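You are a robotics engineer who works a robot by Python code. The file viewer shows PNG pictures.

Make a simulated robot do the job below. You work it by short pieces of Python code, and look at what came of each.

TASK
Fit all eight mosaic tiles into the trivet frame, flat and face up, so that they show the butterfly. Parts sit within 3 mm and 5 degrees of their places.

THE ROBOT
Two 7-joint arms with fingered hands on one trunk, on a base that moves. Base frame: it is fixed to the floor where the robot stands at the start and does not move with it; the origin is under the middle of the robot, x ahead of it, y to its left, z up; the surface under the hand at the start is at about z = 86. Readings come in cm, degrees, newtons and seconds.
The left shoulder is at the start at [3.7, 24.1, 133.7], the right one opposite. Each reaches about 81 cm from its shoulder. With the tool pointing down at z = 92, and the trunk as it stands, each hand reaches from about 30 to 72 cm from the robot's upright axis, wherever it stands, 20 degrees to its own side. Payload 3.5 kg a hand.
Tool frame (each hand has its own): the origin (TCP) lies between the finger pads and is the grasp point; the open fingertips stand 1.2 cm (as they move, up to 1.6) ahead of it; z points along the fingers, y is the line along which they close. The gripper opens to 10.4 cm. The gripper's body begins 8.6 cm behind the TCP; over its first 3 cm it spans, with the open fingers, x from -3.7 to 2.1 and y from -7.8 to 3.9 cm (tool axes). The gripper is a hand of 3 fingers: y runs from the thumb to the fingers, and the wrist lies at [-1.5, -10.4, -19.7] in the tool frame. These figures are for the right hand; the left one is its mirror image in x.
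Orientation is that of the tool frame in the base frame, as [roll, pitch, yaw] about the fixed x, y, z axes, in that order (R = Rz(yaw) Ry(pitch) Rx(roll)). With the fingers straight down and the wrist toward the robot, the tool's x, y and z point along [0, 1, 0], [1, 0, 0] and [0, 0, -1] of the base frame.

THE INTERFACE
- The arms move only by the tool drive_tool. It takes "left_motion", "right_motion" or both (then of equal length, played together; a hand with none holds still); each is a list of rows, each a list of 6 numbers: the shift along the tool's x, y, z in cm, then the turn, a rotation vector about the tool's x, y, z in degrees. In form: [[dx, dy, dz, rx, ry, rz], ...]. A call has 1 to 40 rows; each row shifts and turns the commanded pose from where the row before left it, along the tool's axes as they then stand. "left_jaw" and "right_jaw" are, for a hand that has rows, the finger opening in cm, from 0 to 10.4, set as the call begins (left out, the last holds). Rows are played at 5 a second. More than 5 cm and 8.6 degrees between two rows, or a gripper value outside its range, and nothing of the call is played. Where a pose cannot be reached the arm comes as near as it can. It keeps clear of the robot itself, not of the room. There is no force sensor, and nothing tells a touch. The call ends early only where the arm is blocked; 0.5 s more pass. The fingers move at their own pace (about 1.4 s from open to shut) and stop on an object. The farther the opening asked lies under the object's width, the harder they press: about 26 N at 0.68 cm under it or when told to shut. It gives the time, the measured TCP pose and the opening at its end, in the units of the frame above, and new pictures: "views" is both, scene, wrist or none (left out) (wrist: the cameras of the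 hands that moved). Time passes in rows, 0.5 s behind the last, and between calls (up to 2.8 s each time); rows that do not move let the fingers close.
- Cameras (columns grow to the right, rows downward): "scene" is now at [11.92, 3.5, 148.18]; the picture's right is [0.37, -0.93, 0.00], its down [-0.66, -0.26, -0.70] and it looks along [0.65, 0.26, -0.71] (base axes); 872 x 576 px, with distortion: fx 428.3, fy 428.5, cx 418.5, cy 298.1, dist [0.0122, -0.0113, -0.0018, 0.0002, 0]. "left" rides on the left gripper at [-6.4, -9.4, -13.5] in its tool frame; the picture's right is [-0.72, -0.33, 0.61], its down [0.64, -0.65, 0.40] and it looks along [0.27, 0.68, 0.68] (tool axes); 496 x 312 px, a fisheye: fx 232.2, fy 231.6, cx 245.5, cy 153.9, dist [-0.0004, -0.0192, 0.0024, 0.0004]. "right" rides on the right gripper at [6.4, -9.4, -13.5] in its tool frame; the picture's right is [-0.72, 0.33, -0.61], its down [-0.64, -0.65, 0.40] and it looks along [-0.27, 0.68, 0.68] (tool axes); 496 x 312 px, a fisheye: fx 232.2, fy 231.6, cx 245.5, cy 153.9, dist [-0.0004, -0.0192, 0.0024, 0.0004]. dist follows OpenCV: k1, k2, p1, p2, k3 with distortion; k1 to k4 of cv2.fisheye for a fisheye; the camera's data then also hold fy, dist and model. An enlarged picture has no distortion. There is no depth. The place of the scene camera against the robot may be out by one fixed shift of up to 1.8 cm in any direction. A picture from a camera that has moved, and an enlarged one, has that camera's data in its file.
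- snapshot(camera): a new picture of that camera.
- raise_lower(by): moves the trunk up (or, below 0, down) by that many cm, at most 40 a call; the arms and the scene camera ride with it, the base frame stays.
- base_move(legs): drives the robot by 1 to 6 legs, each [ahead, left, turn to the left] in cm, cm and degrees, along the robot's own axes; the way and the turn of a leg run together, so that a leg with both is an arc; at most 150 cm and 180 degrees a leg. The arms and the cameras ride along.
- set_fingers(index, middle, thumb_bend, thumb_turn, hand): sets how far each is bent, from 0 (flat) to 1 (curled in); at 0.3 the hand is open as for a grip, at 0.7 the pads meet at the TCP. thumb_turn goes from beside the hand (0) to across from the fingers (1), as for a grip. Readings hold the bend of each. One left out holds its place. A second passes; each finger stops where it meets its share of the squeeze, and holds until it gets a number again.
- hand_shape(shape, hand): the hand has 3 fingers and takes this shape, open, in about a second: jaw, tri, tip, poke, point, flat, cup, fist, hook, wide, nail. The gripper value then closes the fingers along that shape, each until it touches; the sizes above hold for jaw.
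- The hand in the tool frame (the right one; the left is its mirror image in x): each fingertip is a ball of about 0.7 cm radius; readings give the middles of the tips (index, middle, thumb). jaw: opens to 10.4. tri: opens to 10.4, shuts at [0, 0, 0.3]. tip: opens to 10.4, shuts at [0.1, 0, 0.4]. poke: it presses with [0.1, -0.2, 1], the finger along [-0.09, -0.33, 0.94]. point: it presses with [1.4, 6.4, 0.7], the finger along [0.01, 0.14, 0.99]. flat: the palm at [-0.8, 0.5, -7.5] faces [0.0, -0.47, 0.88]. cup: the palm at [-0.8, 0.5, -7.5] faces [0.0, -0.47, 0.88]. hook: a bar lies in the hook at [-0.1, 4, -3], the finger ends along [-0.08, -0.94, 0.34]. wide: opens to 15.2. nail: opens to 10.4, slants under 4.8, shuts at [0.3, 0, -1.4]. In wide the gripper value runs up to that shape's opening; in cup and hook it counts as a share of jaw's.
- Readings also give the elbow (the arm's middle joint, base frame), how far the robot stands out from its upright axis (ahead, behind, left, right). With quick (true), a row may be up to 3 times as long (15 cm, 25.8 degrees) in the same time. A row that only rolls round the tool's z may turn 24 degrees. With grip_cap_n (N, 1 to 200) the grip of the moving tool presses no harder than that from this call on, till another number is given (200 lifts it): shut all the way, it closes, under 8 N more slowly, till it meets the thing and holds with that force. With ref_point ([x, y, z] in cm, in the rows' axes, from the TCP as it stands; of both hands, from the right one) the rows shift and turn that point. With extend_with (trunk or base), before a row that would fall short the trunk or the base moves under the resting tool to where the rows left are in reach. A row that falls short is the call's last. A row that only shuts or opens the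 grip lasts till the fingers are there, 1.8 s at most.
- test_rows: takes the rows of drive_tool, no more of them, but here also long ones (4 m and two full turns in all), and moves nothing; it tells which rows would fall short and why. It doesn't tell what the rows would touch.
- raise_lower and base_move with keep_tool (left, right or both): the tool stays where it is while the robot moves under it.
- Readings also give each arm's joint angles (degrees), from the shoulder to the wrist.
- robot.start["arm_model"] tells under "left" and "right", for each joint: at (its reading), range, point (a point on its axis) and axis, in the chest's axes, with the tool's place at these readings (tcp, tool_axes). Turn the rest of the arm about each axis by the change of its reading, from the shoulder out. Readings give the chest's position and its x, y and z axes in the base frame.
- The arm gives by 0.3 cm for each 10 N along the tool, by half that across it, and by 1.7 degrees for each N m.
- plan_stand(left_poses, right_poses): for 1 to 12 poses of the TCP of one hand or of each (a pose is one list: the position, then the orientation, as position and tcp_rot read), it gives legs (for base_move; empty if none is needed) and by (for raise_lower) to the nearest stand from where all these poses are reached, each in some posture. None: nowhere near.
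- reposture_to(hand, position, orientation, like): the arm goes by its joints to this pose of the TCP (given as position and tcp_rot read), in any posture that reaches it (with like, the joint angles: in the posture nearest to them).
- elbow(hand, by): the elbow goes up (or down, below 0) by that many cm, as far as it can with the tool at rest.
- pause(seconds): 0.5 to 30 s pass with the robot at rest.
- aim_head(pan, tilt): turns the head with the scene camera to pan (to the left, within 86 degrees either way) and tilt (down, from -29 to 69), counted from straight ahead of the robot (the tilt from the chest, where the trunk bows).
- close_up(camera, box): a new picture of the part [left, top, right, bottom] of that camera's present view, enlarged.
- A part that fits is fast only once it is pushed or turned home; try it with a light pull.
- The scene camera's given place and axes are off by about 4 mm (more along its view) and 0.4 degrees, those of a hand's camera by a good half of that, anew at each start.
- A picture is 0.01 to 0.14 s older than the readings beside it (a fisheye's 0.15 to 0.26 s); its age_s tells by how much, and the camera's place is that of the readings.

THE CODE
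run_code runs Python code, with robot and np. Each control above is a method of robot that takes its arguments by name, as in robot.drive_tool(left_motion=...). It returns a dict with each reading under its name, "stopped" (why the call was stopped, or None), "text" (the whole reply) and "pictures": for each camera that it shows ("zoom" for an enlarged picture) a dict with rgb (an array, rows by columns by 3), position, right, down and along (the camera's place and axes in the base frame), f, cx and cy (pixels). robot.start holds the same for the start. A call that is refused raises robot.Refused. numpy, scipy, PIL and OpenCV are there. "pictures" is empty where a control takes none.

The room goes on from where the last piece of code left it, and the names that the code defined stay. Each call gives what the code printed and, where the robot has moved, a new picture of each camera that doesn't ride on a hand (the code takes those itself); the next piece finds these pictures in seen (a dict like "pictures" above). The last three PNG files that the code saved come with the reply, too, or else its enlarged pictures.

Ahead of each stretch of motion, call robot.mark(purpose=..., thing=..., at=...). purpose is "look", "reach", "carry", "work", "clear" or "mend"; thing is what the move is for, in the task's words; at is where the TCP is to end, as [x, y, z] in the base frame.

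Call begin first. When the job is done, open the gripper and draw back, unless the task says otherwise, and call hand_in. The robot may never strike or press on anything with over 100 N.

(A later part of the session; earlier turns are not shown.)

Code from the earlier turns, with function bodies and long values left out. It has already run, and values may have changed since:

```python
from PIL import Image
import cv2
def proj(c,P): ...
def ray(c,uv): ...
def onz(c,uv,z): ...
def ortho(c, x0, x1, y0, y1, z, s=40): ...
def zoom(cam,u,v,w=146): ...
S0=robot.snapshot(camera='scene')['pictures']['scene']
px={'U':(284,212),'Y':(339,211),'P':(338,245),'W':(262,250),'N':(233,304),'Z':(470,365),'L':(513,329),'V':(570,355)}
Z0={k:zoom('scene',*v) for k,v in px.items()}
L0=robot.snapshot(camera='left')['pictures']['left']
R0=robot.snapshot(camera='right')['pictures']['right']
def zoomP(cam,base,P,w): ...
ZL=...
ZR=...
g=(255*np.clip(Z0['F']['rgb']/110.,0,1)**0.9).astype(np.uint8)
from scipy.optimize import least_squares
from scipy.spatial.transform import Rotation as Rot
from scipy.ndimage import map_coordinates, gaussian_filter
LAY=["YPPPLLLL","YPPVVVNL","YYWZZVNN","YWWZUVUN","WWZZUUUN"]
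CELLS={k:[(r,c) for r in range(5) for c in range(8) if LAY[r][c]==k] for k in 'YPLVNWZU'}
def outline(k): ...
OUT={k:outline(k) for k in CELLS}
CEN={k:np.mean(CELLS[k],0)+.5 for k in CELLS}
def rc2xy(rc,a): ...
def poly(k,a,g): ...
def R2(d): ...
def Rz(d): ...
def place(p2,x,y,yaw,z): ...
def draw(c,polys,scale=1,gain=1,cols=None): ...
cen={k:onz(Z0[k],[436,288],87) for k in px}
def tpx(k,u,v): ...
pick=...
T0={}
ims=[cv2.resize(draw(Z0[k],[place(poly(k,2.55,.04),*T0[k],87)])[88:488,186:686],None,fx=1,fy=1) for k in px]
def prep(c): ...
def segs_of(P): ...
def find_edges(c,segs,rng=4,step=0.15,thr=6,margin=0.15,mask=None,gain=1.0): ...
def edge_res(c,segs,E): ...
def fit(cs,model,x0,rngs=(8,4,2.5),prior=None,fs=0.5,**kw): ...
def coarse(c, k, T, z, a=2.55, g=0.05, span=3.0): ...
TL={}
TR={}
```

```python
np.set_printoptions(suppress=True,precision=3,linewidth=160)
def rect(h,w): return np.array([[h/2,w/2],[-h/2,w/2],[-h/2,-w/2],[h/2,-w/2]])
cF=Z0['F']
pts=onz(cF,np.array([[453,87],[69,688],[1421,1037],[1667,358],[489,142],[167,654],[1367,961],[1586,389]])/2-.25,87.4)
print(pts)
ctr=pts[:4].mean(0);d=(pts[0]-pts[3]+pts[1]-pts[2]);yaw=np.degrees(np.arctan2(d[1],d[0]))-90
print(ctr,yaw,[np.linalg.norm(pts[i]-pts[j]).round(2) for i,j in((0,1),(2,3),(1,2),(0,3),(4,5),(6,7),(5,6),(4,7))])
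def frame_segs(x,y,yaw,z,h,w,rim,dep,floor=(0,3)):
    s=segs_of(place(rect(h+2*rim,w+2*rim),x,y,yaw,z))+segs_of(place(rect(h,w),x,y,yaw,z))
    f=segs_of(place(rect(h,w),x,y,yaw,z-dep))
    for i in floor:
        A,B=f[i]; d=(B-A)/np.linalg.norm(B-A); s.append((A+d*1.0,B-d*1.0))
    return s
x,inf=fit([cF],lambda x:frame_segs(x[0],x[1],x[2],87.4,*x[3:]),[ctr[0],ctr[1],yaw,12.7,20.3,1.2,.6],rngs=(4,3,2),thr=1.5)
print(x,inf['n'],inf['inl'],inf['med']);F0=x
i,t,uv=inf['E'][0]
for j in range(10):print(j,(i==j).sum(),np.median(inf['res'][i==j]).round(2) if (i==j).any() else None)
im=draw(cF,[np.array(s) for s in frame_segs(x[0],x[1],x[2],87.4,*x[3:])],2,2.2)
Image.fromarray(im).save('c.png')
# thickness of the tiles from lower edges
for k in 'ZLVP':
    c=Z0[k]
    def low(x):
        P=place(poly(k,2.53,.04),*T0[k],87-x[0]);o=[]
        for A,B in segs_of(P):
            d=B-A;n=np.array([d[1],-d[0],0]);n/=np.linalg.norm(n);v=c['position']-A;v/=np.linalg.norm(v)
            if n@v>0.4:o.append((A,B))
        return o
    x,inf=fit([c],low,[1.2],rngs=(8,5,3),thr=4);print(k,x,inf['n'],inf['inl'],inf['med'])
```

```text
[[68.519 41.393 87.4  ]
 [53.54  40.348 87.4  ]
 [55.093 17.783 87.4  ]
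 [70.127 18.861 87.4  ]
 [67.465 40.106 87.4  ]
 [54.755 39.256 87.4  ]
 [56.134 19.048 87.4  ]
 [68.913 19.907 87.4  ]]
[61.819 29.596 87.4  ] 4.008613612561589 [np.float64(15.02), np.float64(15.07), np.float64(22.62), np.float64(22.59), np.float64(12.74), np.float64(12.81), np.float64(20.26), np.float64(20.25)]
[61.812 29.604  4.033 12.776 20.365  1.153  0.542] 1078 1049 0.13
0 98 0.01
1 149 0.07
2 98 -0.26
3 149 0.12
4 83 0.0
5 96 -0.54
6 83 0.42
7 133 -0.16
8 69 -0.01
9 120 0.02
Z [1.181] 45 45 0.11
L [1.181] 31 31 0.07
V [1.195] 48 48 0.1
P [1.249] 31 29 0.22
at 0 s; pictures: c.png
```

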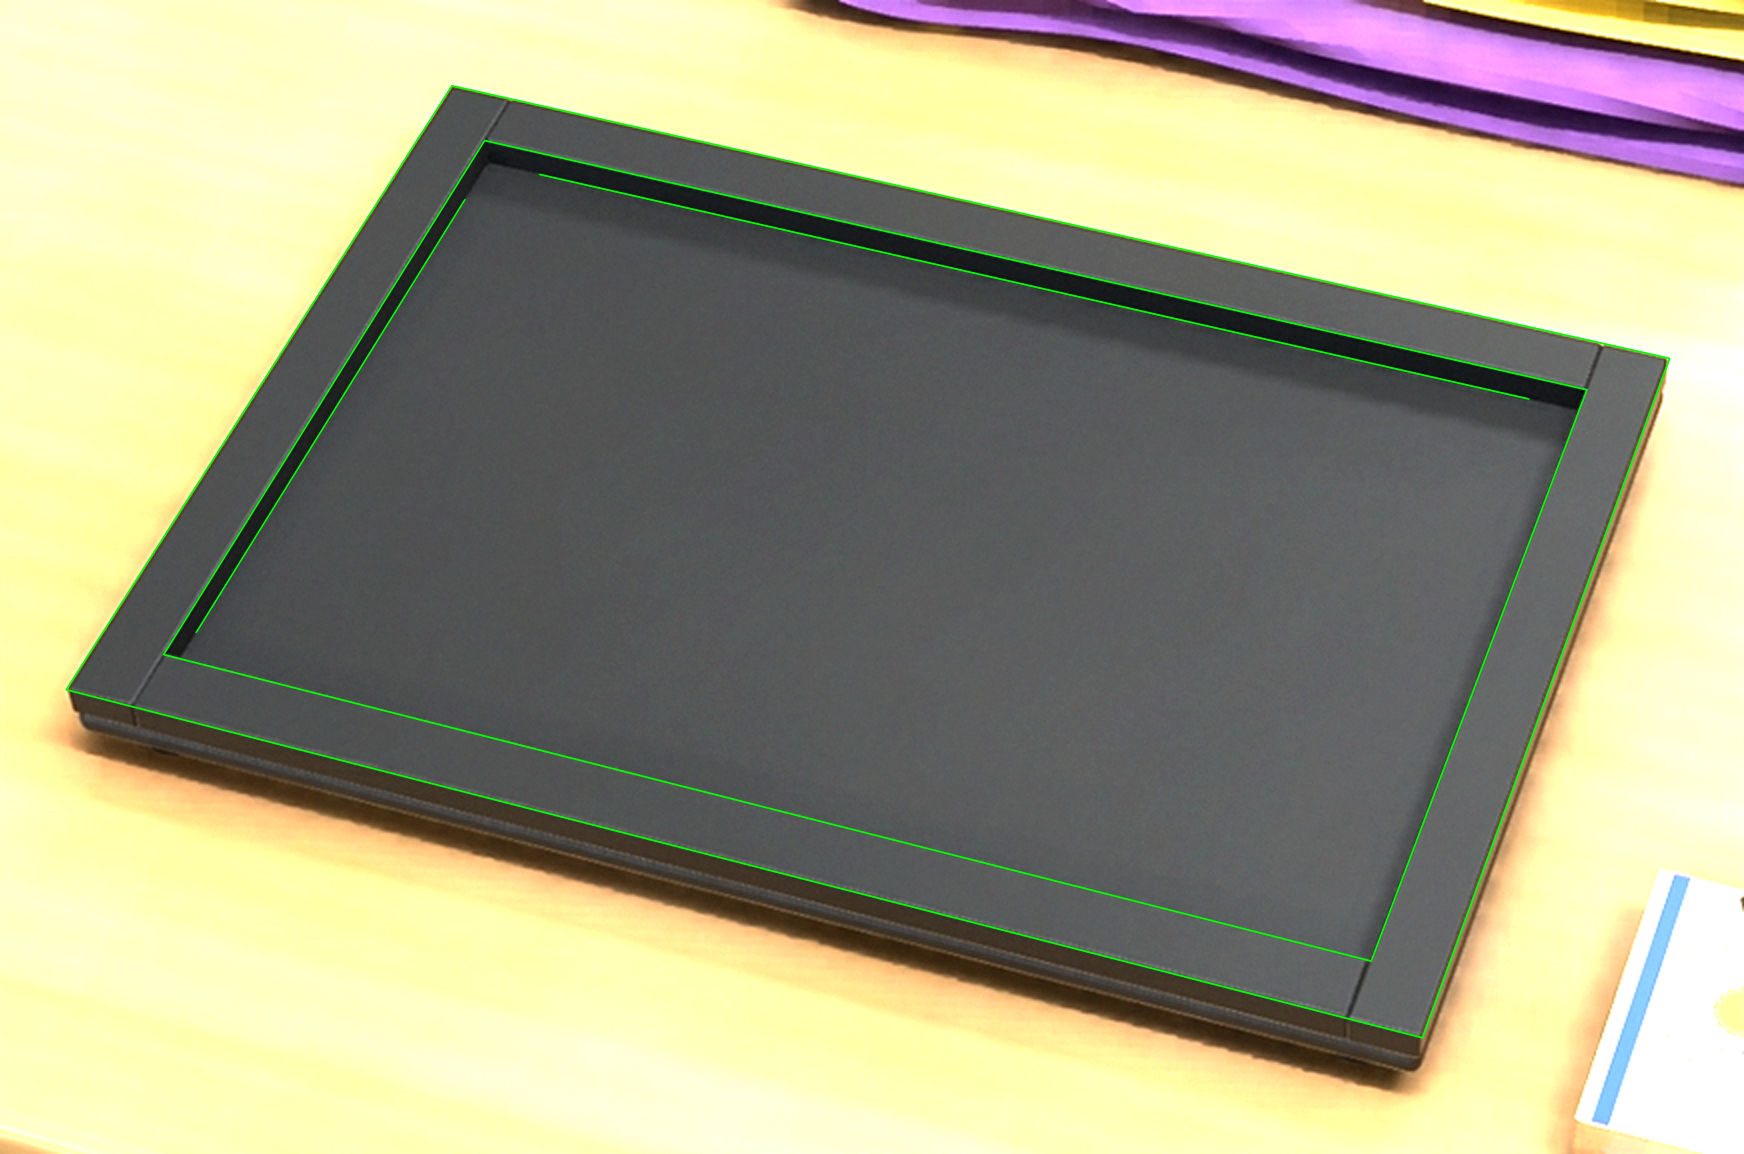

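```python
def corr(c,m):
    """m: shift (right,down,along) cm and small turn (deg) in camera axes"""
    Rm=np.c_[c['right'],c['down'],c['along']]; U,_,Vt=np.linalg.svd(Rm); Rm=U@Vt
    R=Rm@Rot.from_rotvec(np.radians(m[3:6])).as_matrix(); prep(c)
    d=dict(c); d['position']=np.asarray(c['position'])+Rm@m[:3]; d['right'],d['down'],d['along']=R.T
    return d
obs=[]
for k in px:
    x,inf=fit([Z0[k]],lambda x:segs_of(place(poly(k,x[3],x[4]),*x[:3],87)),np.r_[T0[k],2.53,.04],rngs=(3,2)); obs.append(('scene',Z0[k],k,inf['E'][0]))
for D,TT,n in((ZL,TL,'left'),(ZR,TR,'right')):
    for k in 'ZLV':
        x,inf=fit([D[k]],lambda x:segs_of(place(poly(k,x[3],x[4]),*x[:3],87)),TT[k],rngs=(3,2)); obs.append((n,D[k],k,inf['E'][0]))
x,inf=fit([cF],lambda x:frame_segs(x[0],x[1],x[2],87.4,*x[3:]),F0,rngs=(2,),thr=1.5);obs.append(('scene',cF,'F',inf['E'][0]))
ZR['F2']=zoomP('right',R0,[60,25,87],110);ZR['P']=zoomP('right',R0,[75,48.3,87],83)
for c,n,sh in((ZL['F'],'left',(-1.2,-.5)),(ZR['F2'],'right',(-1.6,-.7))):
    x,inf=fit([c],lambda x:frame_segs(*x,*(F0[3:]*2.51/2.53),floor=()),[F0[0]+sh[0],F0[1]+sh[1],F0[2],87.4],rngs=(5,3,2),thr=1.5);print(n,x,inf['n'],inf['inl'],inf['med']);obs.append((n,c,'F',inf['E'][0]))
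    Image.fromarray(draw(c,[np.array(s) for s in frame_segs(*x,*(F0[3:]*2.51/2.53),floor=())],2,2)).save(n+'.png')
t=coarse(ZR['P'],'P',T0['P'],87);x,inf=fit([ZR['P']],lambda x:segs_of(place(poly('P',x[3],x[4]),*x[:3],87)),np.r_[t,2.51,.04],rngs=(4,3,2));print(x,inf['n'],inf['inl']);obs.append(('right',ZR['P'],'P',inf['E'][0]))
KS=list(px)
def unpack(x):
    return dict(M={'scene':x[0:6],'left':x[6:12],'right':x[12:18]},zt=x[18],a=x[19],g=x[20],F=x[21:29],T={k:x[29+3*i:32+3*i] for i,k in enumerate(KS)})
def f(x):
    p=unpack(x);r=[]
    for n,c,k,E in obs:
        s=frame_segs(*p['F']) if k=='F' else segs_of(place(poly(k,p['a'],p['g']),*p['T'][k],p['zt']))
        r.append(edge_res(corr(c,p['M'][n]),s,E)*0.7)
    r+= [x[0:3]/1.0,x[3:6]/.3,x[6:9]/.17,x[9:12]/.17,x[12:15]/.17,x[15:18]/.17]
    return np.concatenate(r)
x0=np.r_[np.zeros(18),87,2.51,.04,F0[:3],87.4,F0[3:],np.concatenate([T0[k] for k in KS])]
r=least_squares(f,x0);r=least_squares(f,r.x,loss='soft_l1',f_scale=.7);B0=unpack(r.x);print(B0,np.median(abs(r.fun)))
print(np.sqrt(np.diag(np.linalg.inv(r.jac.T@r.jac)))[:29])
```

```text
left [60.392 28.928  3.999 87.558] 816 815 0.14
right [60.082 28.665  3.925 87.629] 865 822 0.12
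[74.928 48.084 97.77   2.455 -0.014] 149 145
{'M': {'scene': array([-0.041,  1.132, -0.881, -0.024,  0.11 ,  0.088]), 'left': array([ 0.125, -0.027, -0.071, -0.185, -0.099,  0.108]), 'right': array([-0.053, -0.472,  0.023, -0.211,  0.171, -0.093])}, 'zt': np.float64(86.70326613896148), 'a': np.float64(2.53398481603484), 'g': np.float64(0.03767258297921455), 'F': array([60.545, 28.975,  3.886, 87.184, 12.776, 20.366,  1.159,  0.541]), 'T': {'U': array([  82.765,   67.776, -104.336]), 'Y': array([ 87.417,  55.766, -84.413]), 'P': array([75.445, 48.361, 97.728]), 'W': array([  67.526,   63.503, -162.371]), 'N': array([ 51.806,  58.484, -67.945]), 'Z': array([ 55.056,  10.959, -86.44 ]), 'L': array([ 66.016,   5.357, -97.543]), 'V': array([ 63.868,  -5.83 , -86.794])}} 0.11993309325655448
[0.192 0.259 0.327 0.04  0.132 0.131 0.272 0.175 0.154 0.12  0.089 0.125 0.183 0.302 0.147 0.13  0.098 0.127 0.375 0.023 0.002 0.334 0.269 0.183 0.372 0.114
 0.18  0.011 0.009]
at 0 s; pictures: left.png, right.png
```

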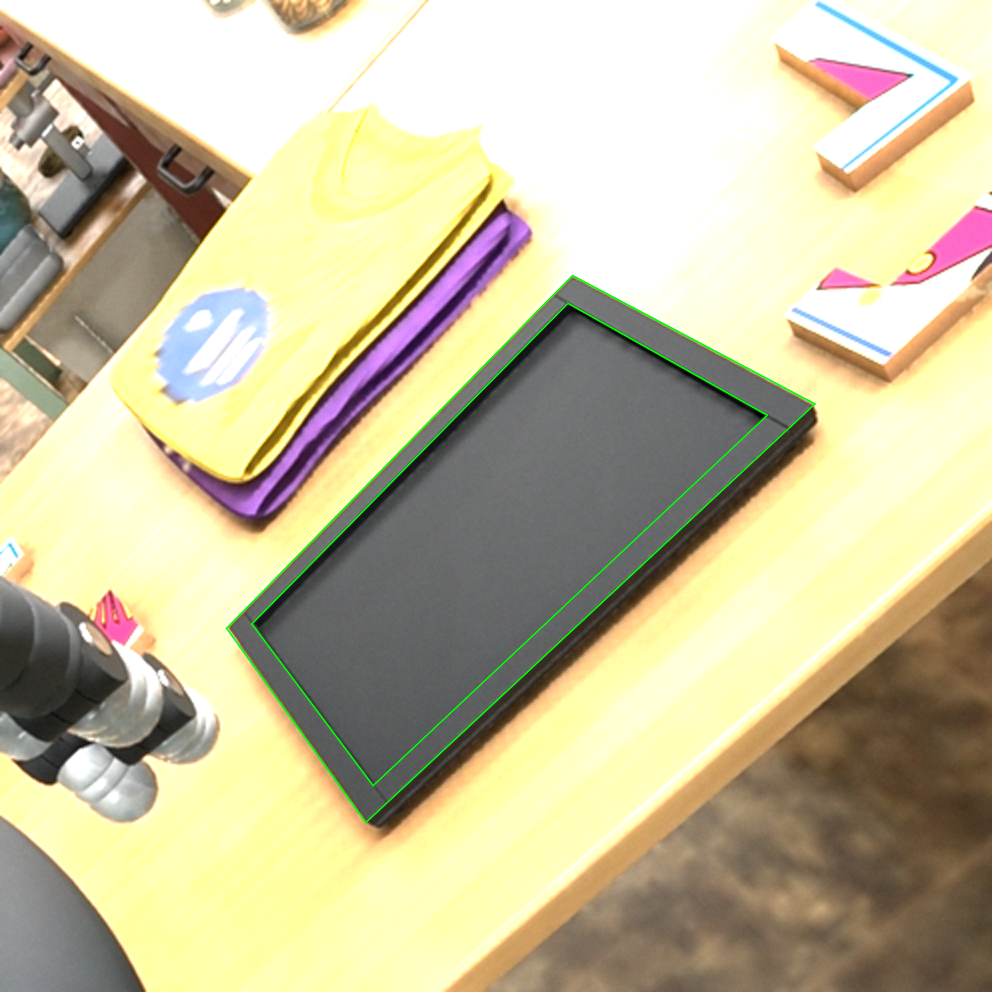

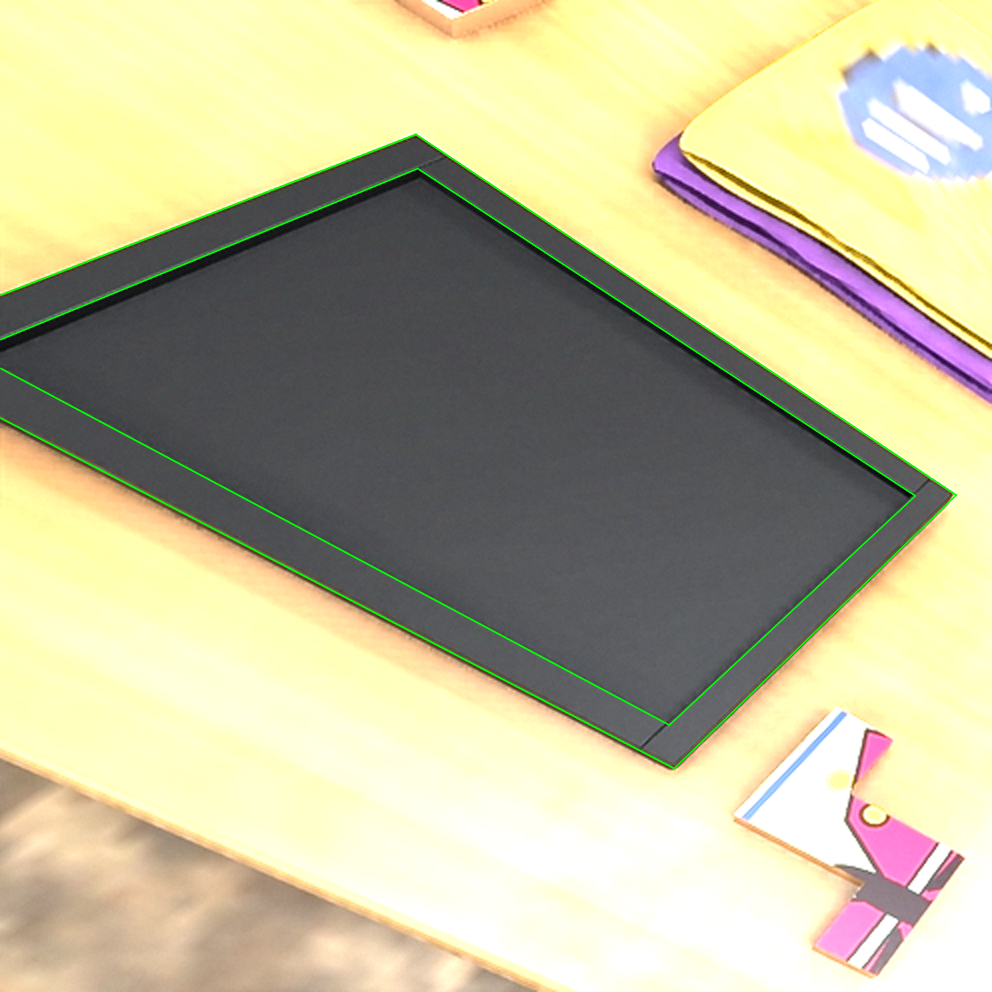

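```python
AM=robot.start['arm_model']
def fk(h,q,full=False):
    m=AM[h];R=np.eye(3);t=np.zeros(3);pts=[];axs=[]
    for i in range(7):
        p=np.array(m['point'][i]);a=np.array(m['axis'][i]);a=a/np.linalg.norm(a)
        pts.append(R@p+t);axs.append(R@a)
        th=np.radians(q[i]-m['at'][i]);K=np.array([[0,-a[2],a[1]],[a[2],0,-a[0]],[-a[1],a[0],0]])
        Ri=np.eye(3)+np.sin(th)*K+(1-np.cos(th))*K@K
        t=R@(p-Ri@p)+t;R=R@Ri
    P=R@np.array(m['tcp'])+t;Rt=R@np.array(m['tool_axes']).T
    return (P,Rt,np.array(pts),np.array(axs)) if full else (P,Rt)
def Rtool(psi): return Rz(psi)@np.array([[0,1,0],[1,0,0],[0,0,-1.]])
CH_R=np.array(robot.start['chest axes']).T
def to_chest(P,R,st):
    bx,by,bh,dz=st; Rb=Rz(bh); c=Rb@np.array([1.5,0.05,133.85+dz])+[bx,by,0]; Rc=Rb@CH_R
    return Rc.T@(np.asarray(P)-c),Rc.T@R
def ik(h,P,R,q0,mar=4,it=60):
    lo,hi=np.array(AM[h]['range']).T;lo=lo+mar;hi=hi-mar;q=np.clip(np.array(q0,float),lo,hi)
    for _ in range(it):
        p,r,pts,axs=fk(h,q,True)
        e=np.r_[P-p,20*Rot.from_matrix(R@r.T).as_rotvec()]
        if np.linalg.norm(e)<0.05:break
        J=np.vstack([np.cross(axs,p-pts).T,20*axs.T]);free=np.ones(7,bool)
        for __ in range(3):
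            Jf=J*free;dq=np.degrees(Jf.T@np.linalg.solve(Jf@Jf.T+1.0*np.eye(6),e))
            bad=((q<=lo)&(dq<0))|((q>=hi)&(dq>0))
            if not bad.any():break
            free&=~bad
        dq*=min(1,20/max(abs(dq).max(),1e-9));q=np.clip(q+dq,lo,hi)
    return q,np.linalg.norm(e)
SEED={'left':[[20,40,-30,90,50,-60,0],[40,70,-60,80,60,-60,40],[20,15,-10,80,60,-60,-40]],'right':[[20,40,-30,90,50,-60,0],[40,70,-60,80,60,-60,40],[20,15,-10,80,60,-60,-40]]}
for h in('left','right'):
    for st,P in(((12,30,4,0),[60,29,88]),):
        for psi in(-130,-90,-45,0,45,90,130):
            best=None
            for s in SEED[h]+[AM[h]['at']]:
                q,e=ik(h,*to_chest(P,Rtool(psi),st),s)
                if best is None or e<best[1]-.05:best=(q,e)
            print(h,psi,best[0].round(0),round(best[1],2),fk(h,best[0],True)[2][3].round(0))
for pose in([87.4,55.8,88,180,0,96],[82.8,67.8,88,180,0,76]):
    print(robot.plan_stand(left_poses=[pose])['text'])
```

```text
left -130 [  59.  -10.  -60.   26.   79.  -81. -108.] 3.93 [ 28.  16. -14.]
left -90 [ 51.  -3. -54.  41.  72. -63. -70.] 0.03 [ 26.  20. -17.]
left -45 [ 37.   4. -52.  71.  30. -54.  -3.] 0.0 [ 22.  24. -23.]
left 0 [ 29.  -7. -48.  72. -12. -69.  48.] 0.01 [ 18.  18. -25.]
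left 45 [ 43. -19. -61.  46. -10. -89. 100.] 0.03 [ 22.  12. -19.]
left 90 [ 63. -19. -96.  34.  49. -95. 149.] 4.59 [ 26.  12. -13.]
left 130 [ 63. -19. -77.  24.  53. -96. 168.] 7.03 [ 27.  12. -12.]
right -130 [  61.  -19.  -62.   16.   39. -100.  168.] 3.5 [ 27. -12. -12.]
right -90 [ 62. -19. -90.  24.  45. -96. 144.] 0.75 [ 26. -12. -13.]
right -45 [ 28. -14. -36.  65. -33. -92.  86.] 0.0 [ 18. -15. -24.]
right 0 [ 23.   3. -43.  85. -11. -73.  49.] 0.0 [ 16. -24. -27.]
right 45 [ 31.  15. -47.  84.  29. -56.   1.] 0.01 [ 19. -30. -24.]
right 90 [ 44.  13. -51.  61.  71. -64. -61.] 0.05 [ 24. -29. -20.]
right 130 [  61.   -4.  -56.   19.   82.  -82. -114.] 1.54 [ 29. -19. -13.]
legs: [[30.0, 7.5, 0.0]]
by: -20.0
legs: [[30.0, 30.0, 0.0]]
by: -10.0
at 0 s; pictures: scene
```

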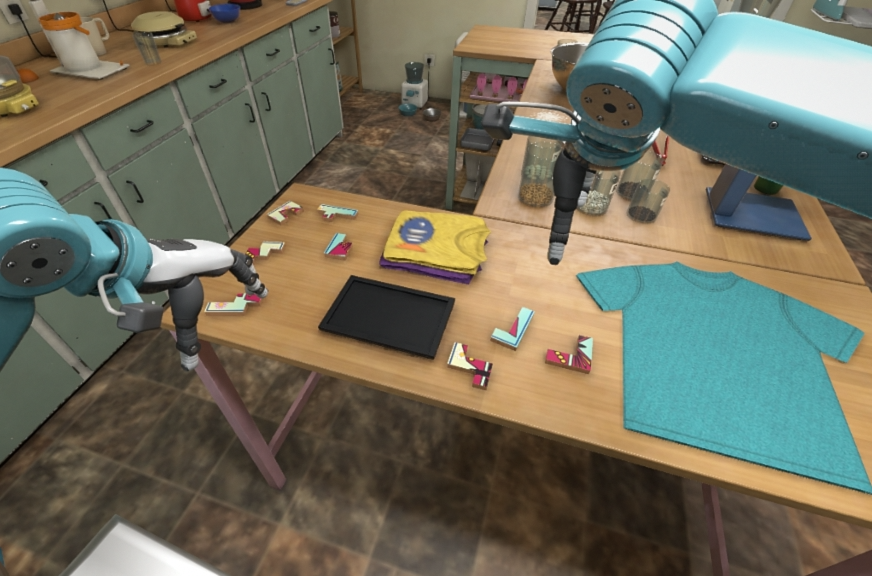

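```python
T=dict((k,v.copy()) for k,v in B0['T'].items());FP=B0['F'][:3].copy();A=2.52
def goal(k,FP_=None):
    F=FP if FP_ is None else FP_
    return np.r_[F[:2]+R2(F[2])@rc2xy(CEN[k],A),F[2]]
def gpose(k,Tk,rc,rel): return np.r_[Tk[:2]+R2(Tk[2])@(rc2xy(rc,A)-rc2xy(CEN[k],A)),88.0],(Tk[2]+rel+180)%360-180
def margin(h,q):
    lo,hi=np.array(AM[h]['range']).T;m=np.minimum(q-lo,hi-q);return m.min()
def reach(h,P,psi,st):
    best=(None,99)
    for s in SEED[h]+[[50,0,-70,50,30,-80,120],[50,0,-60,50,70,-80,-100]]:
        q,e=ik(h,*to_chest(P,Rtool(psi),st),s,it=40)
        if e<best[1]:best=(q,e)
        if e<.06:break
    return best
import time;t0=time.time()
for st in((22,30,4,-10),(26,30,4,-10),(26,30,4,-20),(26,40,4,-10)):
    print('stand',st)
    for h in('left','right'):
        for k in 'YUPWNZLV':
            if h=='right' and k in 'YU':continue
            s=''
            for rel in(0,90,180,-90):
                e1=reach(h,*gpose(k,T[k],CEN[k],rel),st)[1]
                e2=reach(h,*gpose(k,goal(k),CEN[k],rel),st)[1]
                s+=f'  {rel}:{e1:.1f}/{e2:.1f}'+('*' if max(e1,e2)<.1 else ' ')
            print(h,k,s)
    if time.time()-t0>40:break
print(time.time()-t0)
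```

```text
stand (22, 30, 4, -10)
left Y   0:7.3/0.0   90:0.0/1.4   180:6.2/0.0   -90:14.5/0.0 
left U   0:8.3/0.0   90:0.0/3.3   180:0.0/0.0*  -90:10.3/0.0 
left P   0:0.0/0.0*  90:4.7/0.0   180:0.0/0.0*  -90:0.0/0.0*
left W   0:0.0/0.0*  90:0.0/3.4   180:0.0/0.0*  -90:0.0/0.0*
left N   0:0.0/0.0*  90:1.2/4.7   180:0.0/2.7   -90:0.0/0.0*
left Z   0:0.0/0.0*  90:5.6/2.3   180:10.9/0.0   -90:7.2/0.0 
left L   0:5.3/0.0   90:10.5/5.1   180:18.0/3.9   -90:17.4/0.0 
left V   0:18.3/0.0   90:22.7/1.4   180:22.8/0.5   -90:23.9/0.0 
right P   0:2.9/0.0   90:12.0/0.0   180:11.4/0.0   -90:0.6/0.0 
right W   0:23.3/0.0   90:19.4/0.0   180:15.6/0.0   -90:9.2/2.7 
right N   0:13.9/0.0   90:7.3/0.0   180:3.0/0.0   -90:12.1/2.6 
right Z   0:0.0/0.0*  90:1.3/0.0   180:0.0/0.0*  -90:0.0/3.2 
right L   0:0.0/0.0*  90:0.0/0.0*  180:0.0/0.0*  -90:0.0/0.0*
right V   0:0.0/0.0*  90:0.0/0.0*  180:0.0/0.0*  -90:0.0/1.6 
stand (26, 30, 4, -10)
left Y   0:4.2/0.0   90:0.0/3.6   180:3.1/0.0   -90:10.9/0.0 
left U   0:6.1/0.0   90:0.0/1.8   180:0.0/0.0*  -90:6.9/0.0 
left P   0:0.0/0.0*  90:1.7/1.5   180:0.0/0.0*  -90:0.0/0.0*
left W   0:0.0/0.0*  90:0.0/0.0*  180:0.0/0.0*  -90:0.0/0.0*
left N   0:0.0/0.0*  90:3.9/5.0   180:0.0/0.7   -90:0.0/0.0*
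left Z   0:0.0/0.0*  90:4.5/2.2   180:10.5/0.0   -90:6.5/0.0 
left L   0:5.8/0.0   90:8.3/3.3   180:17.7/1.8   -90:16.2/0.0 
left V   0:15.0/0.0   90:21.2/2.4   180:23.1/0.0   -90:18.6/0.0 
right P   0:0.8/0.0   90:14.4/0.0   180:10.0/0.0   -90:0.0/1.3 
right W   0:17.5/0.0   90:20.5/0.0   180:13.3/0.0   -90:8.6/1.2 
right N   0:14.2/0.0   90:9.2/0.0   180:2.0/0.0   -90:14.9/0.5 
right Z   0:0.0/0.0*  90:4.0/0.0   180:0.0/0.0*  -90:0.0/0.3 
right L   0:0.9/0.0   90:0.0/0.0*  180:0.0/0.0*  -90:0.0/1.9 
right V   0:0.0/0.0*  90:0.0/0.0*  180:0.0/0.0*  -90:0.0/3.7 
stand (26, 30, 4, -20)
left Y   0:2.6/0.0   90:0.0/0.6   180:1.6/0.0   -90:8.9/0.0 
left U   0:4.4/0.0   90:0.0/1.4   180:0.0/0.0*  -90:5.5/0.0 
left P   0:0.0/0.0*  90:0.4/0.4   180:0.0/0.0*  -90:0.0/0.0*
left W   0:0.0/0.0*  90:0.0/0.0*  180:0.0/0.0*  -90:0.0/0.0*
left N   0:0.0/0.0*  90:7.6/4.3   180:0.0/0.0*  -90:0.0/0.0*
left Z   0:0.0/0.0*  90:3.8/0.4   180:10.5/0.0   -90:5.8/0.0 
left L   0:3.5/0.0   90:9.4/3.3   180:15.4/0.9   -90:12.8/0.0 
left V   0:15.6/0.0   90:21.8/2.9   180:24.1/0.0   -90:24.2/0.0 
right P   0:0.0/0.0*  90:13.2/0.0   180:10.0/0.0   -90:0.0/0.7 
right W   0:17.1/0.0   90:19.7/0.0   180:12.6/0.0   -90:7.6/0.2 
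right N   0:13.9/1.6   90:8.5/0.0   180:0.5/0.0   -90:12.8/0.5 
right Z   0:0.0/0.0*  90:7.7/0.0   180:0.0/0.0*  -90:0.0/0.0*
right L   0:1.4/0.0   90:0.2/0.0   180:0.0/0.0*  -90:0.0/0.0*
right V   0:0.0/0.0*  90:0.0/0.0*  180:0.0/0.0*  -90:0.0/0.4 
stand (26, 40, 4, -10)
left Y   0:3.4/0.0   90:0.0/2.6   180:4.3/0.0   -90:10.5/0.0 
left U   0:3.7/0.0   90:0.0/8.0   180:0.0/5.3   -90:6.2/0.0 
left P   0:0.0/0.0*  90:3.3/3.2   180:0.0/1.2   -90:0.0/0.0*
left W   0:0.0/0.0*  90:0.0/2.2   180:0.0/0.0*  -90:0.6/0.0 
left N   0:0.0/6.3   90:2.2/10.8   180:0.0/9.2   -90:0.0/0.0*
left Z   0:6.4/0.0   90:16.7/5.0   180:17.8/0.5   -90:17.9/0.0 
left L   0:15.7/2.4   90:22.4/9.8   180:25.8/8.3   -90:21.1/0.0 
left V   0:28.6/0.0   90:36.0/7.3   180:30.3/4.9   -90:27.2/0.0 
right P   0:0.0/0.0*  90:7.0/0.0   180:3.7/0.0   -90:0.0/2.5 
right W   0:11.1/0.0   90:11.7/0.0   180:0.5/0.0   -90:0.8/0.0 
right N   0:7.1/0.6   90:0.0/0.0*  180:0.0/0.0*  -90:5.8/0.4 
right Z   0:0.0/0.0*  90:2.6/0.0   180:0.0/0.0*  -90:0.0/0.0*
right L   0:0.0/0.0*  90:0.0/0.0*  180:0.0/0.0*  -90:0.0/1.1 
right V   0:0.0/0.0*  90:0.0/0.0*  180:0.0/0.0*  -90:0.0/3.3 
22.414220809936523
at 0 s; pictures: none, as the robot has not moved
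```

```python
def ikn(h,P,R,q0,it=25):
    lo,hi=np.array(AM[h]['range']).T;q=np.array(q0,float);lo=lo.copy();lo[1]=-12;lo[3]=12
    for n in range(it):
        p,r,pts,axs=fk(h,q,True)
        e=np.r_[P-p,20*Rot.from_matrix(R@r.T).as_rotvec()]
        J=np.vstack([np.cross(axs,p-pts).T,20*axs.T]);Jp=J.T@np.linalg.inv(J@J.T+1.0*np.eye(6))
        g=np.exp(np.clip(-(q-lo)/12,-20,3))-np.exp(np.clip(-(hi-q)/12,-20,3))
        nv=np.linalg.svd(J)[2][-1]
        dq=np.degrees(Jp@e)+(np.clip(12*(nv@g),-5,5)*nv if n<it-3 else 0)
        dq*=min(1,20/max(abs(dq).max(),1e-9));q=np.clip(q+dq,lo,hi)
    return q,np.linalg.norm(e),np.minimum(q-lo,hi-q).min()
NAT={'left':[25,25,-45,90,20,-60,20],'right':[25,25,-45,90,20,-60,20]}
def track(h,st,P,psi):
    q=np.array(NAT[h],float)
    for s in np.linspace(0,1,int(abs(psi-st[2])/30)+2):
        q,e,m=ikn(h,*to_chest(P,Rtool(st[2]+(psi-st[2])*s),st),q,it=8 if s<1 else 20)
    return q,e,m
GR={'P':((.5,2.5),-90),'Y':((2.5,1.0),90),'W':((4.5,1.0),90),'U':((4.1,5.5),90),'Z':((3.5,3.65),0),'N':((2,6.5),0),'L':((.5,5.7),0),'V':((1.5,4.4),0)}
opts=[('left',k,GR[k][1]) for k in 'PYWUZNL']+[('left','N',90),('right','Z',0),('right','L',0),('right','V',0),('right','V',90)]
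t0=time.time()
print([o[0][0]+o[1]+str(o[2]) for o in opts])
for st in((22,15,4,-10),(24,20,4,-10),(24,15,4,-20),(24,20,20,-10),(24,10,20,-10),(24,20,20,-20),(20,20,20,-20),(26,10,10,-10),(26,14,10,0)):
    s=''
    for h,k,rel in opts:
        a=track(h,st,*gpose(k,T[k],GR[k][0],rel));b=track(h,st,*gpose(k,goal(k),GR[k][0],rel))
        s+=' '+'/'.join(f'{x[2]:2.0f}' if x[1]<.2 else f'x{x[1]:.0f}' for x in(a,b))+' |'
    print(st,s)
print(time.time()-t0)
```

```text
['lP-90', 'lY90', 'lW90', 'lU90', 'lZ0', 'lN0', 'lL0', 'lN90', 'rZ0', 'rL0', 'rV0', 'rV90']
(22, 15, 4, -10)  46/42 | 19/x5 | 12/x6 | x10/x13 | 29/14 | 11/18 |  5/23 | 14/x12 | x14/ 3 | x9/10 | x1/ 6 | 19/18 |
(24, 20, 4, -10)  41/45 | 38/x9 | 33/x9 | 24/x17 | 22/14 | 16/14 | x2/19 |  6/x16 | x10/ 8 | x8/16 |  1/12 | 16/27 |
(24, 15, 4, -20)  32/32 | 45/x14 | 20/x15 | 16/x22 | 27/ 1 | 35/x1 | 11/ 5 |  2/x25 | x23/x1 | x21/ 6 |  4/ 5 |  6/19 |
(24, 20, 20, -10)  27/26 | x10/x9 | x3/x9 | x15/x19 |  7/20 | 43/10 | x27/11 | 18/x14 | x11/ 7 | x8/12 | x2/ 9 |  6/36 |
(24, 10, 20, -10)  33/34 | x18/x3 | x16/x3 | x26/x11 | 23/21 | 34/23 | x8/23 | 29/x9 | x17/ 4 | x14/12 | x4/ 9 |  4/29 |
(24, 20, 20, -20)  28/27 | x2/x20 | 19/x19 | x9/x28 |  6/ 2 | 31/ 9 | x22/11 |  9/x23 | x19/x3 | x5/x4 | x2/x5 | x3/29 |
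(20, 20, 20, -20)  23/21 | x15/x18 | x7/x20 | x19/x29 |  4/ 9 | 29/ 8 | x18/ 9 | 17/x16 | x19/x4 | x2/ 0 | x1/x2 |  4/36 |
(26, 10, 10, -10)  49/40 | 12/x3 | x4/x3 | x14/x10 | 30/ 9 |  5/19 | 12/24 | 18/x11 | x17/x3 | x15/ 7 | x5/ 2 |  7/18 |
(26, 14, 10, 0)  41/45 | x8/ 2 | x7/ 3 | x18/x3 | 27/27 | 52/25 | x5/26 | 28/x3 | x5/ 4 | x2/12 |  4/ 7 | 23/23 |
5.022535800933838
at 0 s; pictures: none, as the robot has not moved
```

```python
ST=dict(robot.start)
def pose_of(r,h): return np.array(r[h+'_position'],float),Rot.from_euler('xyz',r[h+'_tcp_rot'],degrees=True).as_matrix()
def rows_from(P0,R0,poses):
    rows=[]
    for P,R in poses:
        rows.append([float(v) for v in np.r_[R0.T@(np.asarray(P)-P0),np.degrees(Rot.from_matrix(R0.T@R).as_rotvec())]]);P0,R0=np.asarray(P,float),R
    return rows
def vtest(h,st,wps):
    P0,R0=pose_of(ST,h);ps=[];last=0
    wps=[(np.array([st[0],st[1],0])+Rz(st[2])@np.array([42,22 if h=='left' else -22,104+st[3]]),st[2])]+wps
    for P,psi in wps:
        Pv=Rz(-st[2])@(np.asarray(P)-[st[0],st[1],st[3]]);pv=psi-st[2]
        if abs(pv-last)>120: ps.append(((ps[-1][0]+Pv)/2,Rtool((pv+last)/2)))
        ps.append((Pv,Rtool(pv)));last=pv
    return robot.test_rows(**{h+'_motion':rows_from(P0,R0,ps)})
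def job(k,rel,rc=None):
    rc=rc or GR[k][0];a=gpose(k,T[k],rc,rel);b=gpose(k,goal(k),rc,rel);up=np.array([0,0,6.])
    return [(a[0]+up,a[1]),a,(a[0]+up,a[1]),(b[0]+up,b[1]),b]
t0=time.time()
for st in((24,15,4,-10),(26,14,4,0)):
    for k in 'YWU':
        r=vtest('left',st,job(k,90));print(st,k,r['text'],time.time()-t0)
print(r.keys())
```

```text
(24, 15, 4, -10) Y left hand would fall short: row 5, 6 (row 5: joint 6, 7 at its end (1 is at the shoulder); short by 0.9 cm and 2.0 degrees; another posture of the arm reaches the last pose; with extend_with the robot looks for a place from which the rows are in reach)
left fingertips at the last pose, as now bent (base frame): [[38.2, 24.7, 97.7], [36.5, 24.8, 97.6], [37.5, 13.0, 97.8]] 0.39203834533691406
(24, 15, 4, -10) W left hand would fall short: row 6, 7 (row 6: joint 6, 7 at its end (1 is at the shoulder); short by 2.4 cm and 12.0 degrees; the last pose is in reach with the trunk moved by -5.0 cm; with extend_with the robot looks for a place from which the rows are in reach)
left fingertips at the last pose, as now bent (base frame): [[33.1, 24.7, 97.7], [31.4, 24.8, 97.6], [32.5, 13.0, 97.8]] 0.731471061706543
(24, 15, 4, -10) U left hand would fall short: row 3, 4, 5, 6 (row 3: the arm is stretched; short by 4.5 cm and 0.0 degrees; another posture of the arm reaches the last pose; with extend_with the robot looks for a place from which the rows are in reach)
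left fingertips at the last pose, as now bent (base frame): [[34.1, 13.4, 97.7], [32.4, 13.5, 97.6], [33.5, 1.7, 97.8]] 1.2075295448303223
(26, 14, 4, 0) Y left hand would fall short: row 5, 6 (row 5: the arm would meet the robot's body; short by 3.5 cm and 9.0 degrees; another posture of the arm reaches the last pose; with extend_with the robot looks for a place from which the rows are in reach)
left fingertips at the last pose, as now bent (base frame): [[36.2, 25.8, 87.7], [34.5, 25.9, 87.6], [35.6, 14.1, 87.8]] 1.627406358718872
(26, 14, 4, 0) W left hand would fall short: row 3, 6, 7 (row 3: the arm is stretched; short by 1.6 cm and 0.0 degrees; the last pose is in reach with the trunk moved by 5.0 cm; with extend_with the robot looks for a place from which the rows are in reach)
left fingertips at the last pose, as now bent (base frame): [[31.2, 25.9, 87.7], [29.5, 26.0, 87.6], [30.6, 14.2, 87.8]] 2.1492116451263428
(26, 14, 4, 0) U left hand would fall short: row 2, 3, 4, 5, 6 (row 2: the arm is stretched; short by 1.5 cm and 1.0 degrees; the last pose is in reach with the trunk moved by -5.0 cm; with extend_with the robot looks for a place from which the rows are in reach)
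left fingertips at the last pose, as now bent (base frame): [[32.2, 14.5, 87.7], [30.5, 14.6, 87.6], [31.6, 2.8, 87.8]] 2.8192577362060547
dict_keys(['stopped', 'text', 'left hand would fall short', 'left fingertips at the last pose, as now bent (base frame)', 'pictures'])
at 0 s; pictures: scene
```

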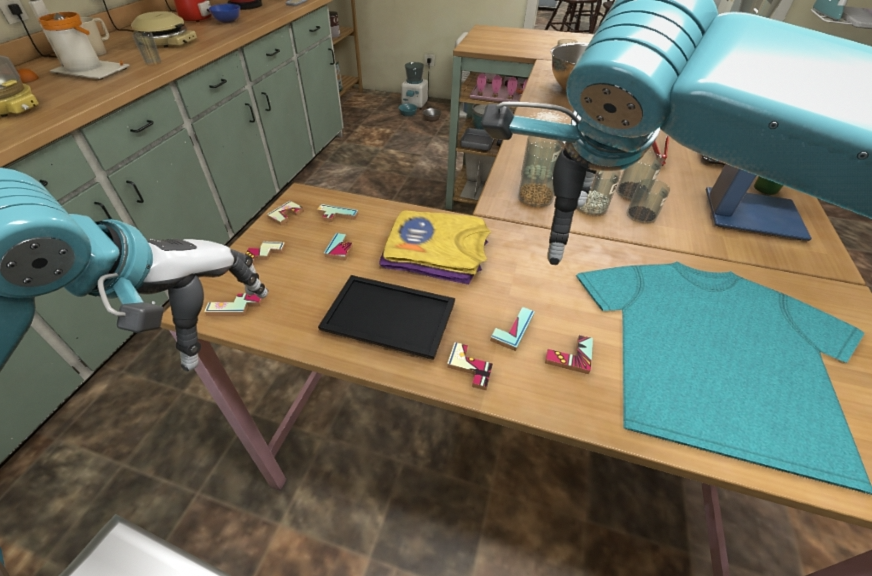

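```python
import re
def yawrange(h,P,sg):
    P0,R0=pose_of(ST,h);P=np.array(P,float)
    ps=[(np.array([42,25,104.]),Rtool(0)),(P+[0,0,5],Rtool(-20)),(P,Rtool(-20))]
    ang=[-20+sg*10*i for i in range(1,21)]
    r=robot.test_rows(**{h+'_motion':rows_from(P0,R0,ps+[(P,Rtool(a)) for a in ang])})
    m=re.search(r'fall short: row (\d+)',r['text'])
    if not m:return ang[-1]
    n=int(m.group(1))
    return None if n<=3 else ([-20]+ang)[n-4]
YR={};t0=time.time()
for z in(88,98):
    for x in(62,54,46,38,30):
        for y in(45,30,15,0,-15):
            YR[z,x,y]=(yawrange('left',[x,y,z],-1),yawrange('left',[x,y,z],1))
        print(z,x,[YR[z,x,y] for y in(45,30,15,0,-15)],round(time.time()-t0))
```

```text
88 62 [(None, None), (-30, 60), (-40, 40), (None, None), (None, None)] 7
88 54 [(-40, 100), (-80, 110), (-90, 90), (-80, 50), (None, None)] 12
88 46 [(-80, 150), (-130, 170), (-150, 140), (-120, 80), (-90, 0)] 18
88 38 [(-170, 180), (-220, 120), (-220, 80), (-190, 60), (-120, 10)] 23
88 30 [(-220, 180), (-220, 110), (-220, 80), (-220, 40), (-150, 10)] 28
98 62 [(-20, 80), (-50, 80), (-70, 60), (None, None), (None, None)] 37
98 54 [(-60, 120), (-100, 130), (-110, 50), (None, None), (-60, 0)] 44
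98 46 [(-110, 180), (-200, 180), (-220, 70), (-140, 100), (-110, 20)] 48
98 38 [(-190, 180), (-220, 80), (-220, 50), (-130, 30), (-140, 30)] 53
98 30 [(-210, 180), (None, None), (None, None), (None, None), (-170, 20)] 59
at 0 s; pictures: scene
```

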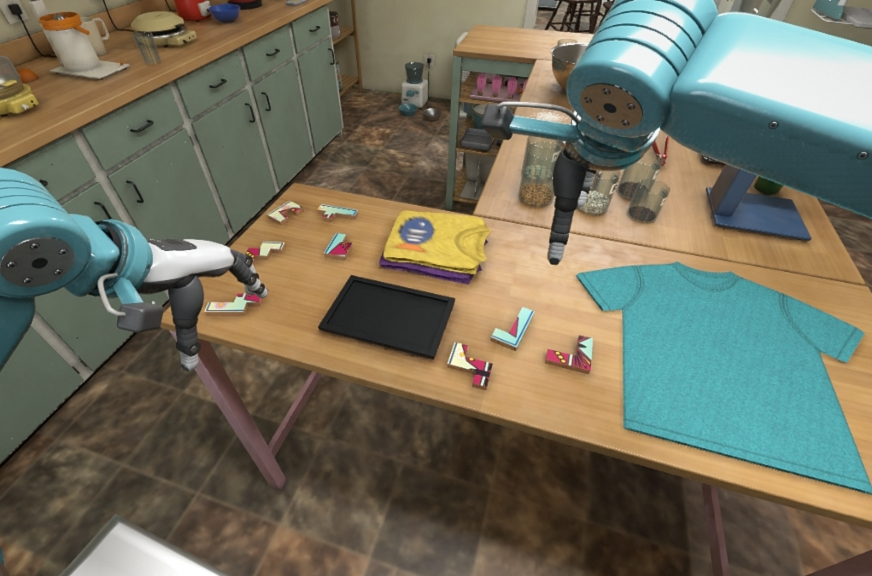

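```python
Sc=corr(S0,B0['M']['scene']);Sp={k:v for k,v in Sc.items() if k not in('dist','model')}
print('leg foot',onz(Sp,[280,486],0),'other foot',onz(Sp,[722,575],0),'cabinet',onz(Sp,[0,465],0),onz(Sp,[340,130],0))
print('table edge',onz(Sp,[165,322],85.8),onz(Sp,[450,400],85.8),onz(Sp,[860,510],85.8))
for x in(90,94,98,102,106):
    print(x,robot.plan_stand(left_poses=[[x,55,88,180,0,90]])['text'].replace('\n',' '))
GR={'P':((1.0,2.3),0),'Y':((2.0,.5),0),'W':((3.0,2.5),0),'U':((4.0,4.5),0),'Z':((3.5,3.65),0),'N':((2.5,7.0),-90),'L':((.5,5.7),0),'V':((1.5,4.4),0)}
def vtest(h,st,wps):
    P0,R0=pose_of(ST,h);ps=[];last=0
    wps=[(np.array([st[0],st[1],0])+Rz(st[2])@np.array([44,22 if h=='left' else -22,104+st[3]]),st[2])]+wps
    for P,psi in wps:
        Pv=Rz(-st[2])@(np.asarray(P)-[st[0],st[1],st[3]]);pv=psi-st[2]
        if abs(pv-last)>120: ps.append(((ps[-1][0]+Pv)/2,Rtool((pv+last)/2)))
        ps.append((Pv,Rtool(pv)));last=pv
    r=robot.test_rows(**{h+'_motion':rows_from(P0,R0,ps)})
    m=re.search(r'fall short: (row [^;]*;[^;]*)',r['text'])
    return 'ok' if not m else m.group(1)
for st in((25,42,-25,0),(22,42,-30,0),(22,42,-25,-5)):
    print(st)
    for h,k,rel,rc in [('left',k,GR[k][1],None) for k in 'YPWUN']+[('left','P',-90,(.5,2.5)),('left','W',-90,(3.5,2))]+[('right',k,0,None) for k in 'ZLV']+[('right','V',90,None),('right','Z',90,None)]:
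        print('  ',h,k,rel,vtest(h,st,job(k,rel,rc)))
```

```text
leg foot [45.584 67.287  0.   ] other foot [ 72.028 -69.414   0.   ] cabinet [ 15.514 162.608   0.   ] [295.633 182.613   0.   ]
table edge [43.341 68.621 85.8  ] [47.405 12.004 85.8  ] [ 51.885 -45.727  85.8  ]
90 legs: [[37.5, 15.0, 0.0]] by: -10.0
94 legs: [[37.5, 15.0, 0.0]] by: -10.0
98 legs: [[37.5, 15.0, 0.0], [0.0, 0.0, -15.0]] by: -10.0
102 legs: [[37.5, 22.5, 0.0], [0.0, 0.0, -15.0]] by: -10.0
106 legs: [[30.0, 37.5, 0.0], [0.0, 0.0, -60.0]] by: -10.0
(25, 42, -25, 0)
   left Y 0 ok
   left P 0 ok
   left W 0 ok
   left U 0 row 3 (row 3: the arm is stretched; short by 0.8 cm and 0.0 degrees
   left N -90 ok
   left P -90 ok
   left W -90 row 3, 4, 5, 6 (row 3: joint 6, 7 at its end (1 is at the shoulder); short by 4.0 cm and 22.0 degrees
   right Z 0 ok
   right L 0 ok
   right V 0 ok
   right V 90 ok
   right Z 90 ok
(22, 42, -30, 0)
   left Y 0 ok
   left P 0 ok
   left W 0 ok
   left U 0 row 3, 4 (row 3: the arm is stretched; short by 4.4 cm and 0.0 degrees
   left N -90 ok
   left P -90 ok
   left W -90 row 3, 4, 5, 6 (row 3: joint 6, 7 at its end (1 is at the shoulder); short by 2.9 cm and 16.0 degrees
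   right Z 0 ok
   right L 0 row 3, 4 (row 3: the arm is stretched; short by 4.6 cm and 0.0 degrees
   right V 0 row 3 (row 3: the arm is stretched; short by 0.6 cm and 0.0 degrees
   right V 90 ok
   right Z 90 ok
(22, 42, -25, -5)
   left Y 0 ok
   left P 0 ok
   left W 0 ok
   left U 0 row 3 (row 3: the arm is stretched; short by 2.8 cm and 0.0 degrees
   left N -90 ok
   left P -90 ok
   left W -90 row 3, 4, 5, 6 (row 3: joint 6, 7 at its end (1 is at the shoulder); short by 3.0 cm and 19.0 degrees
   right Z 0 ok
   right L 0 ok
   right V 0 ok
   right V 90 ok
   right Z 90 ok
at 0 s; pictures: scene
```

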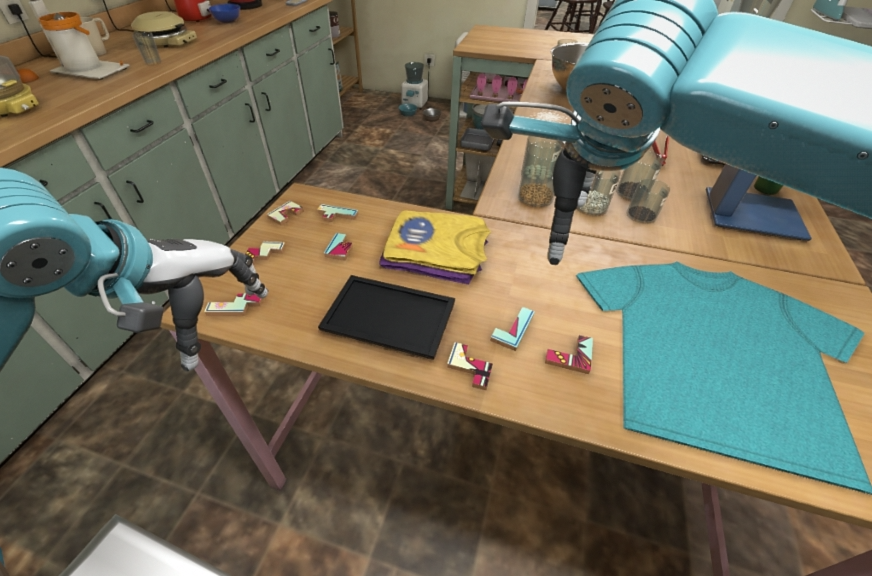

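```python
GR={'Y':((2.0,.5),0),'W':((3.0,2.5),0),'P':((.5,2.5),-90),'Z':((3.5,3.65),0),'U':((4.0,6.5),0),'N':((2.5,7.0),-90),'L':((.5,5.55),0),'V':((2.5,5.3),0)}
HAND=dict(Y='left',W='left',P='left',Z='right',U='left',N='left',L='right',V='right')
for st in((26,41,-25,0),(24,41,-25,0),(27,39,-25,0),(27,42,-22,0),(25,41,-25,-4)):
    print(st,[(k,vtest(HAND[k],st,job(k,GR[k][1]))) for k in GR])
def tips(r,h):
    P,R=pose_of(r,h);return P+np.array(r[h+'_fingertips'])@R.T
def circ(c,P,r):
    v=P-c['position'];v/=np.linalg.norm(v);a=np.cross(v,[0.1,0.2,1]);a/=np.linalg.norm(a);b=np.cross(v,a)
    t=np.linspace(0,2*np.pi,40)[:,None];return P+r*(np.cos(t)*a+np.sin(t)*b)
ims=[]
for cam,base,h,w in(('scene',S0,'left',146),('scene',S0,'right',146),('left',L0,'left',83),('right',R0,'right',83)):
    tp=tips(ST,h)
    for P in(tp[0],tp[2]):
        c=corr(zoomP(cam,corr(base,B0['M'][cam]),P,w),B0['M'][cam])
        im=draw(c,[circ(c,p,.7) for p in tp]);u,v=proj(c,P).astype(int)
        im=np.pad(im,((200,200),(200,200),(0,0)))[v+75:v+325,u+75:u+325];ims.append(cv2.resize(im,(450,450),interpolation=cv2.INTER_CUBIC))
Image.fromarray(np.vstack([np.hstack(ims[:4]),np.hstack(ims[4:])])).save('a.png')
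Image.fromarray(np.hstack([ortho(corr(c,B0['M'][n]),-40,80,-40,80,10,6) for c,n in((L0,'left'),(R0,'right'))])).save('b.png')
```

```text
(26, 41, -25, 0) [('Y', 'ok'), ('W', 'ok'), ('P', 'ok'), ('Z', 'ok'), ('U', "row 5 (row 5: the arm would meet the robot's body; short by 3.7 cm and 8.0 degrees"), ('N', 'ok'), ('L', 'ok'), ('V', 'ok')]
(24, 41, -25, 0) [('Y', 'ok'), ('W', 'ok'), ('P', 'ok'), ('Z', 'ok'), ('U', "row 5 (row 5: the arm would meet the robot's body; short by 2.0 cm and 4.0 degrees"), ('N', 'ok'), ('L', 'ok'), ('V', 'ok')]
(27, 39, -25, 0) [('Y', 'ok'), ('W', 'ok'), ('P', 'ok'), ('Z', 'ok'), ('U', "row 5 (row 5: the arm would meet the robot's body; short by 4.7 cm and 10.0 degrees"), ('N', 'ok'), ('L', 'ok'), ('V', 'ok')]
(27, 42, -22, 0) [('Y', 'ok'), ('W', 'ok'), ('P', 'ok'), ('Z', 'ok'), ('U', "row 5 (row 5: the arm would meet the robot's body; short by 5.0 cm and 10.0 degrees"), ('N', 'ok'), ('L', 'ok'), ('V', 'ok')]
(25, 41, -25, -4) [('Y', 'ok'), ('W', 'ok'), ('P', 'ok'), ('Z', 'ok'), ('U', "row 5 (row 5: the arm would meet the robot's body; short by 1.8 cm and 4.0 degrees"), ('N', 'ok'), ('L', 'ok'), ('V', 'ok')]
at 0 s; pictures: scene, a.png, b.png
```

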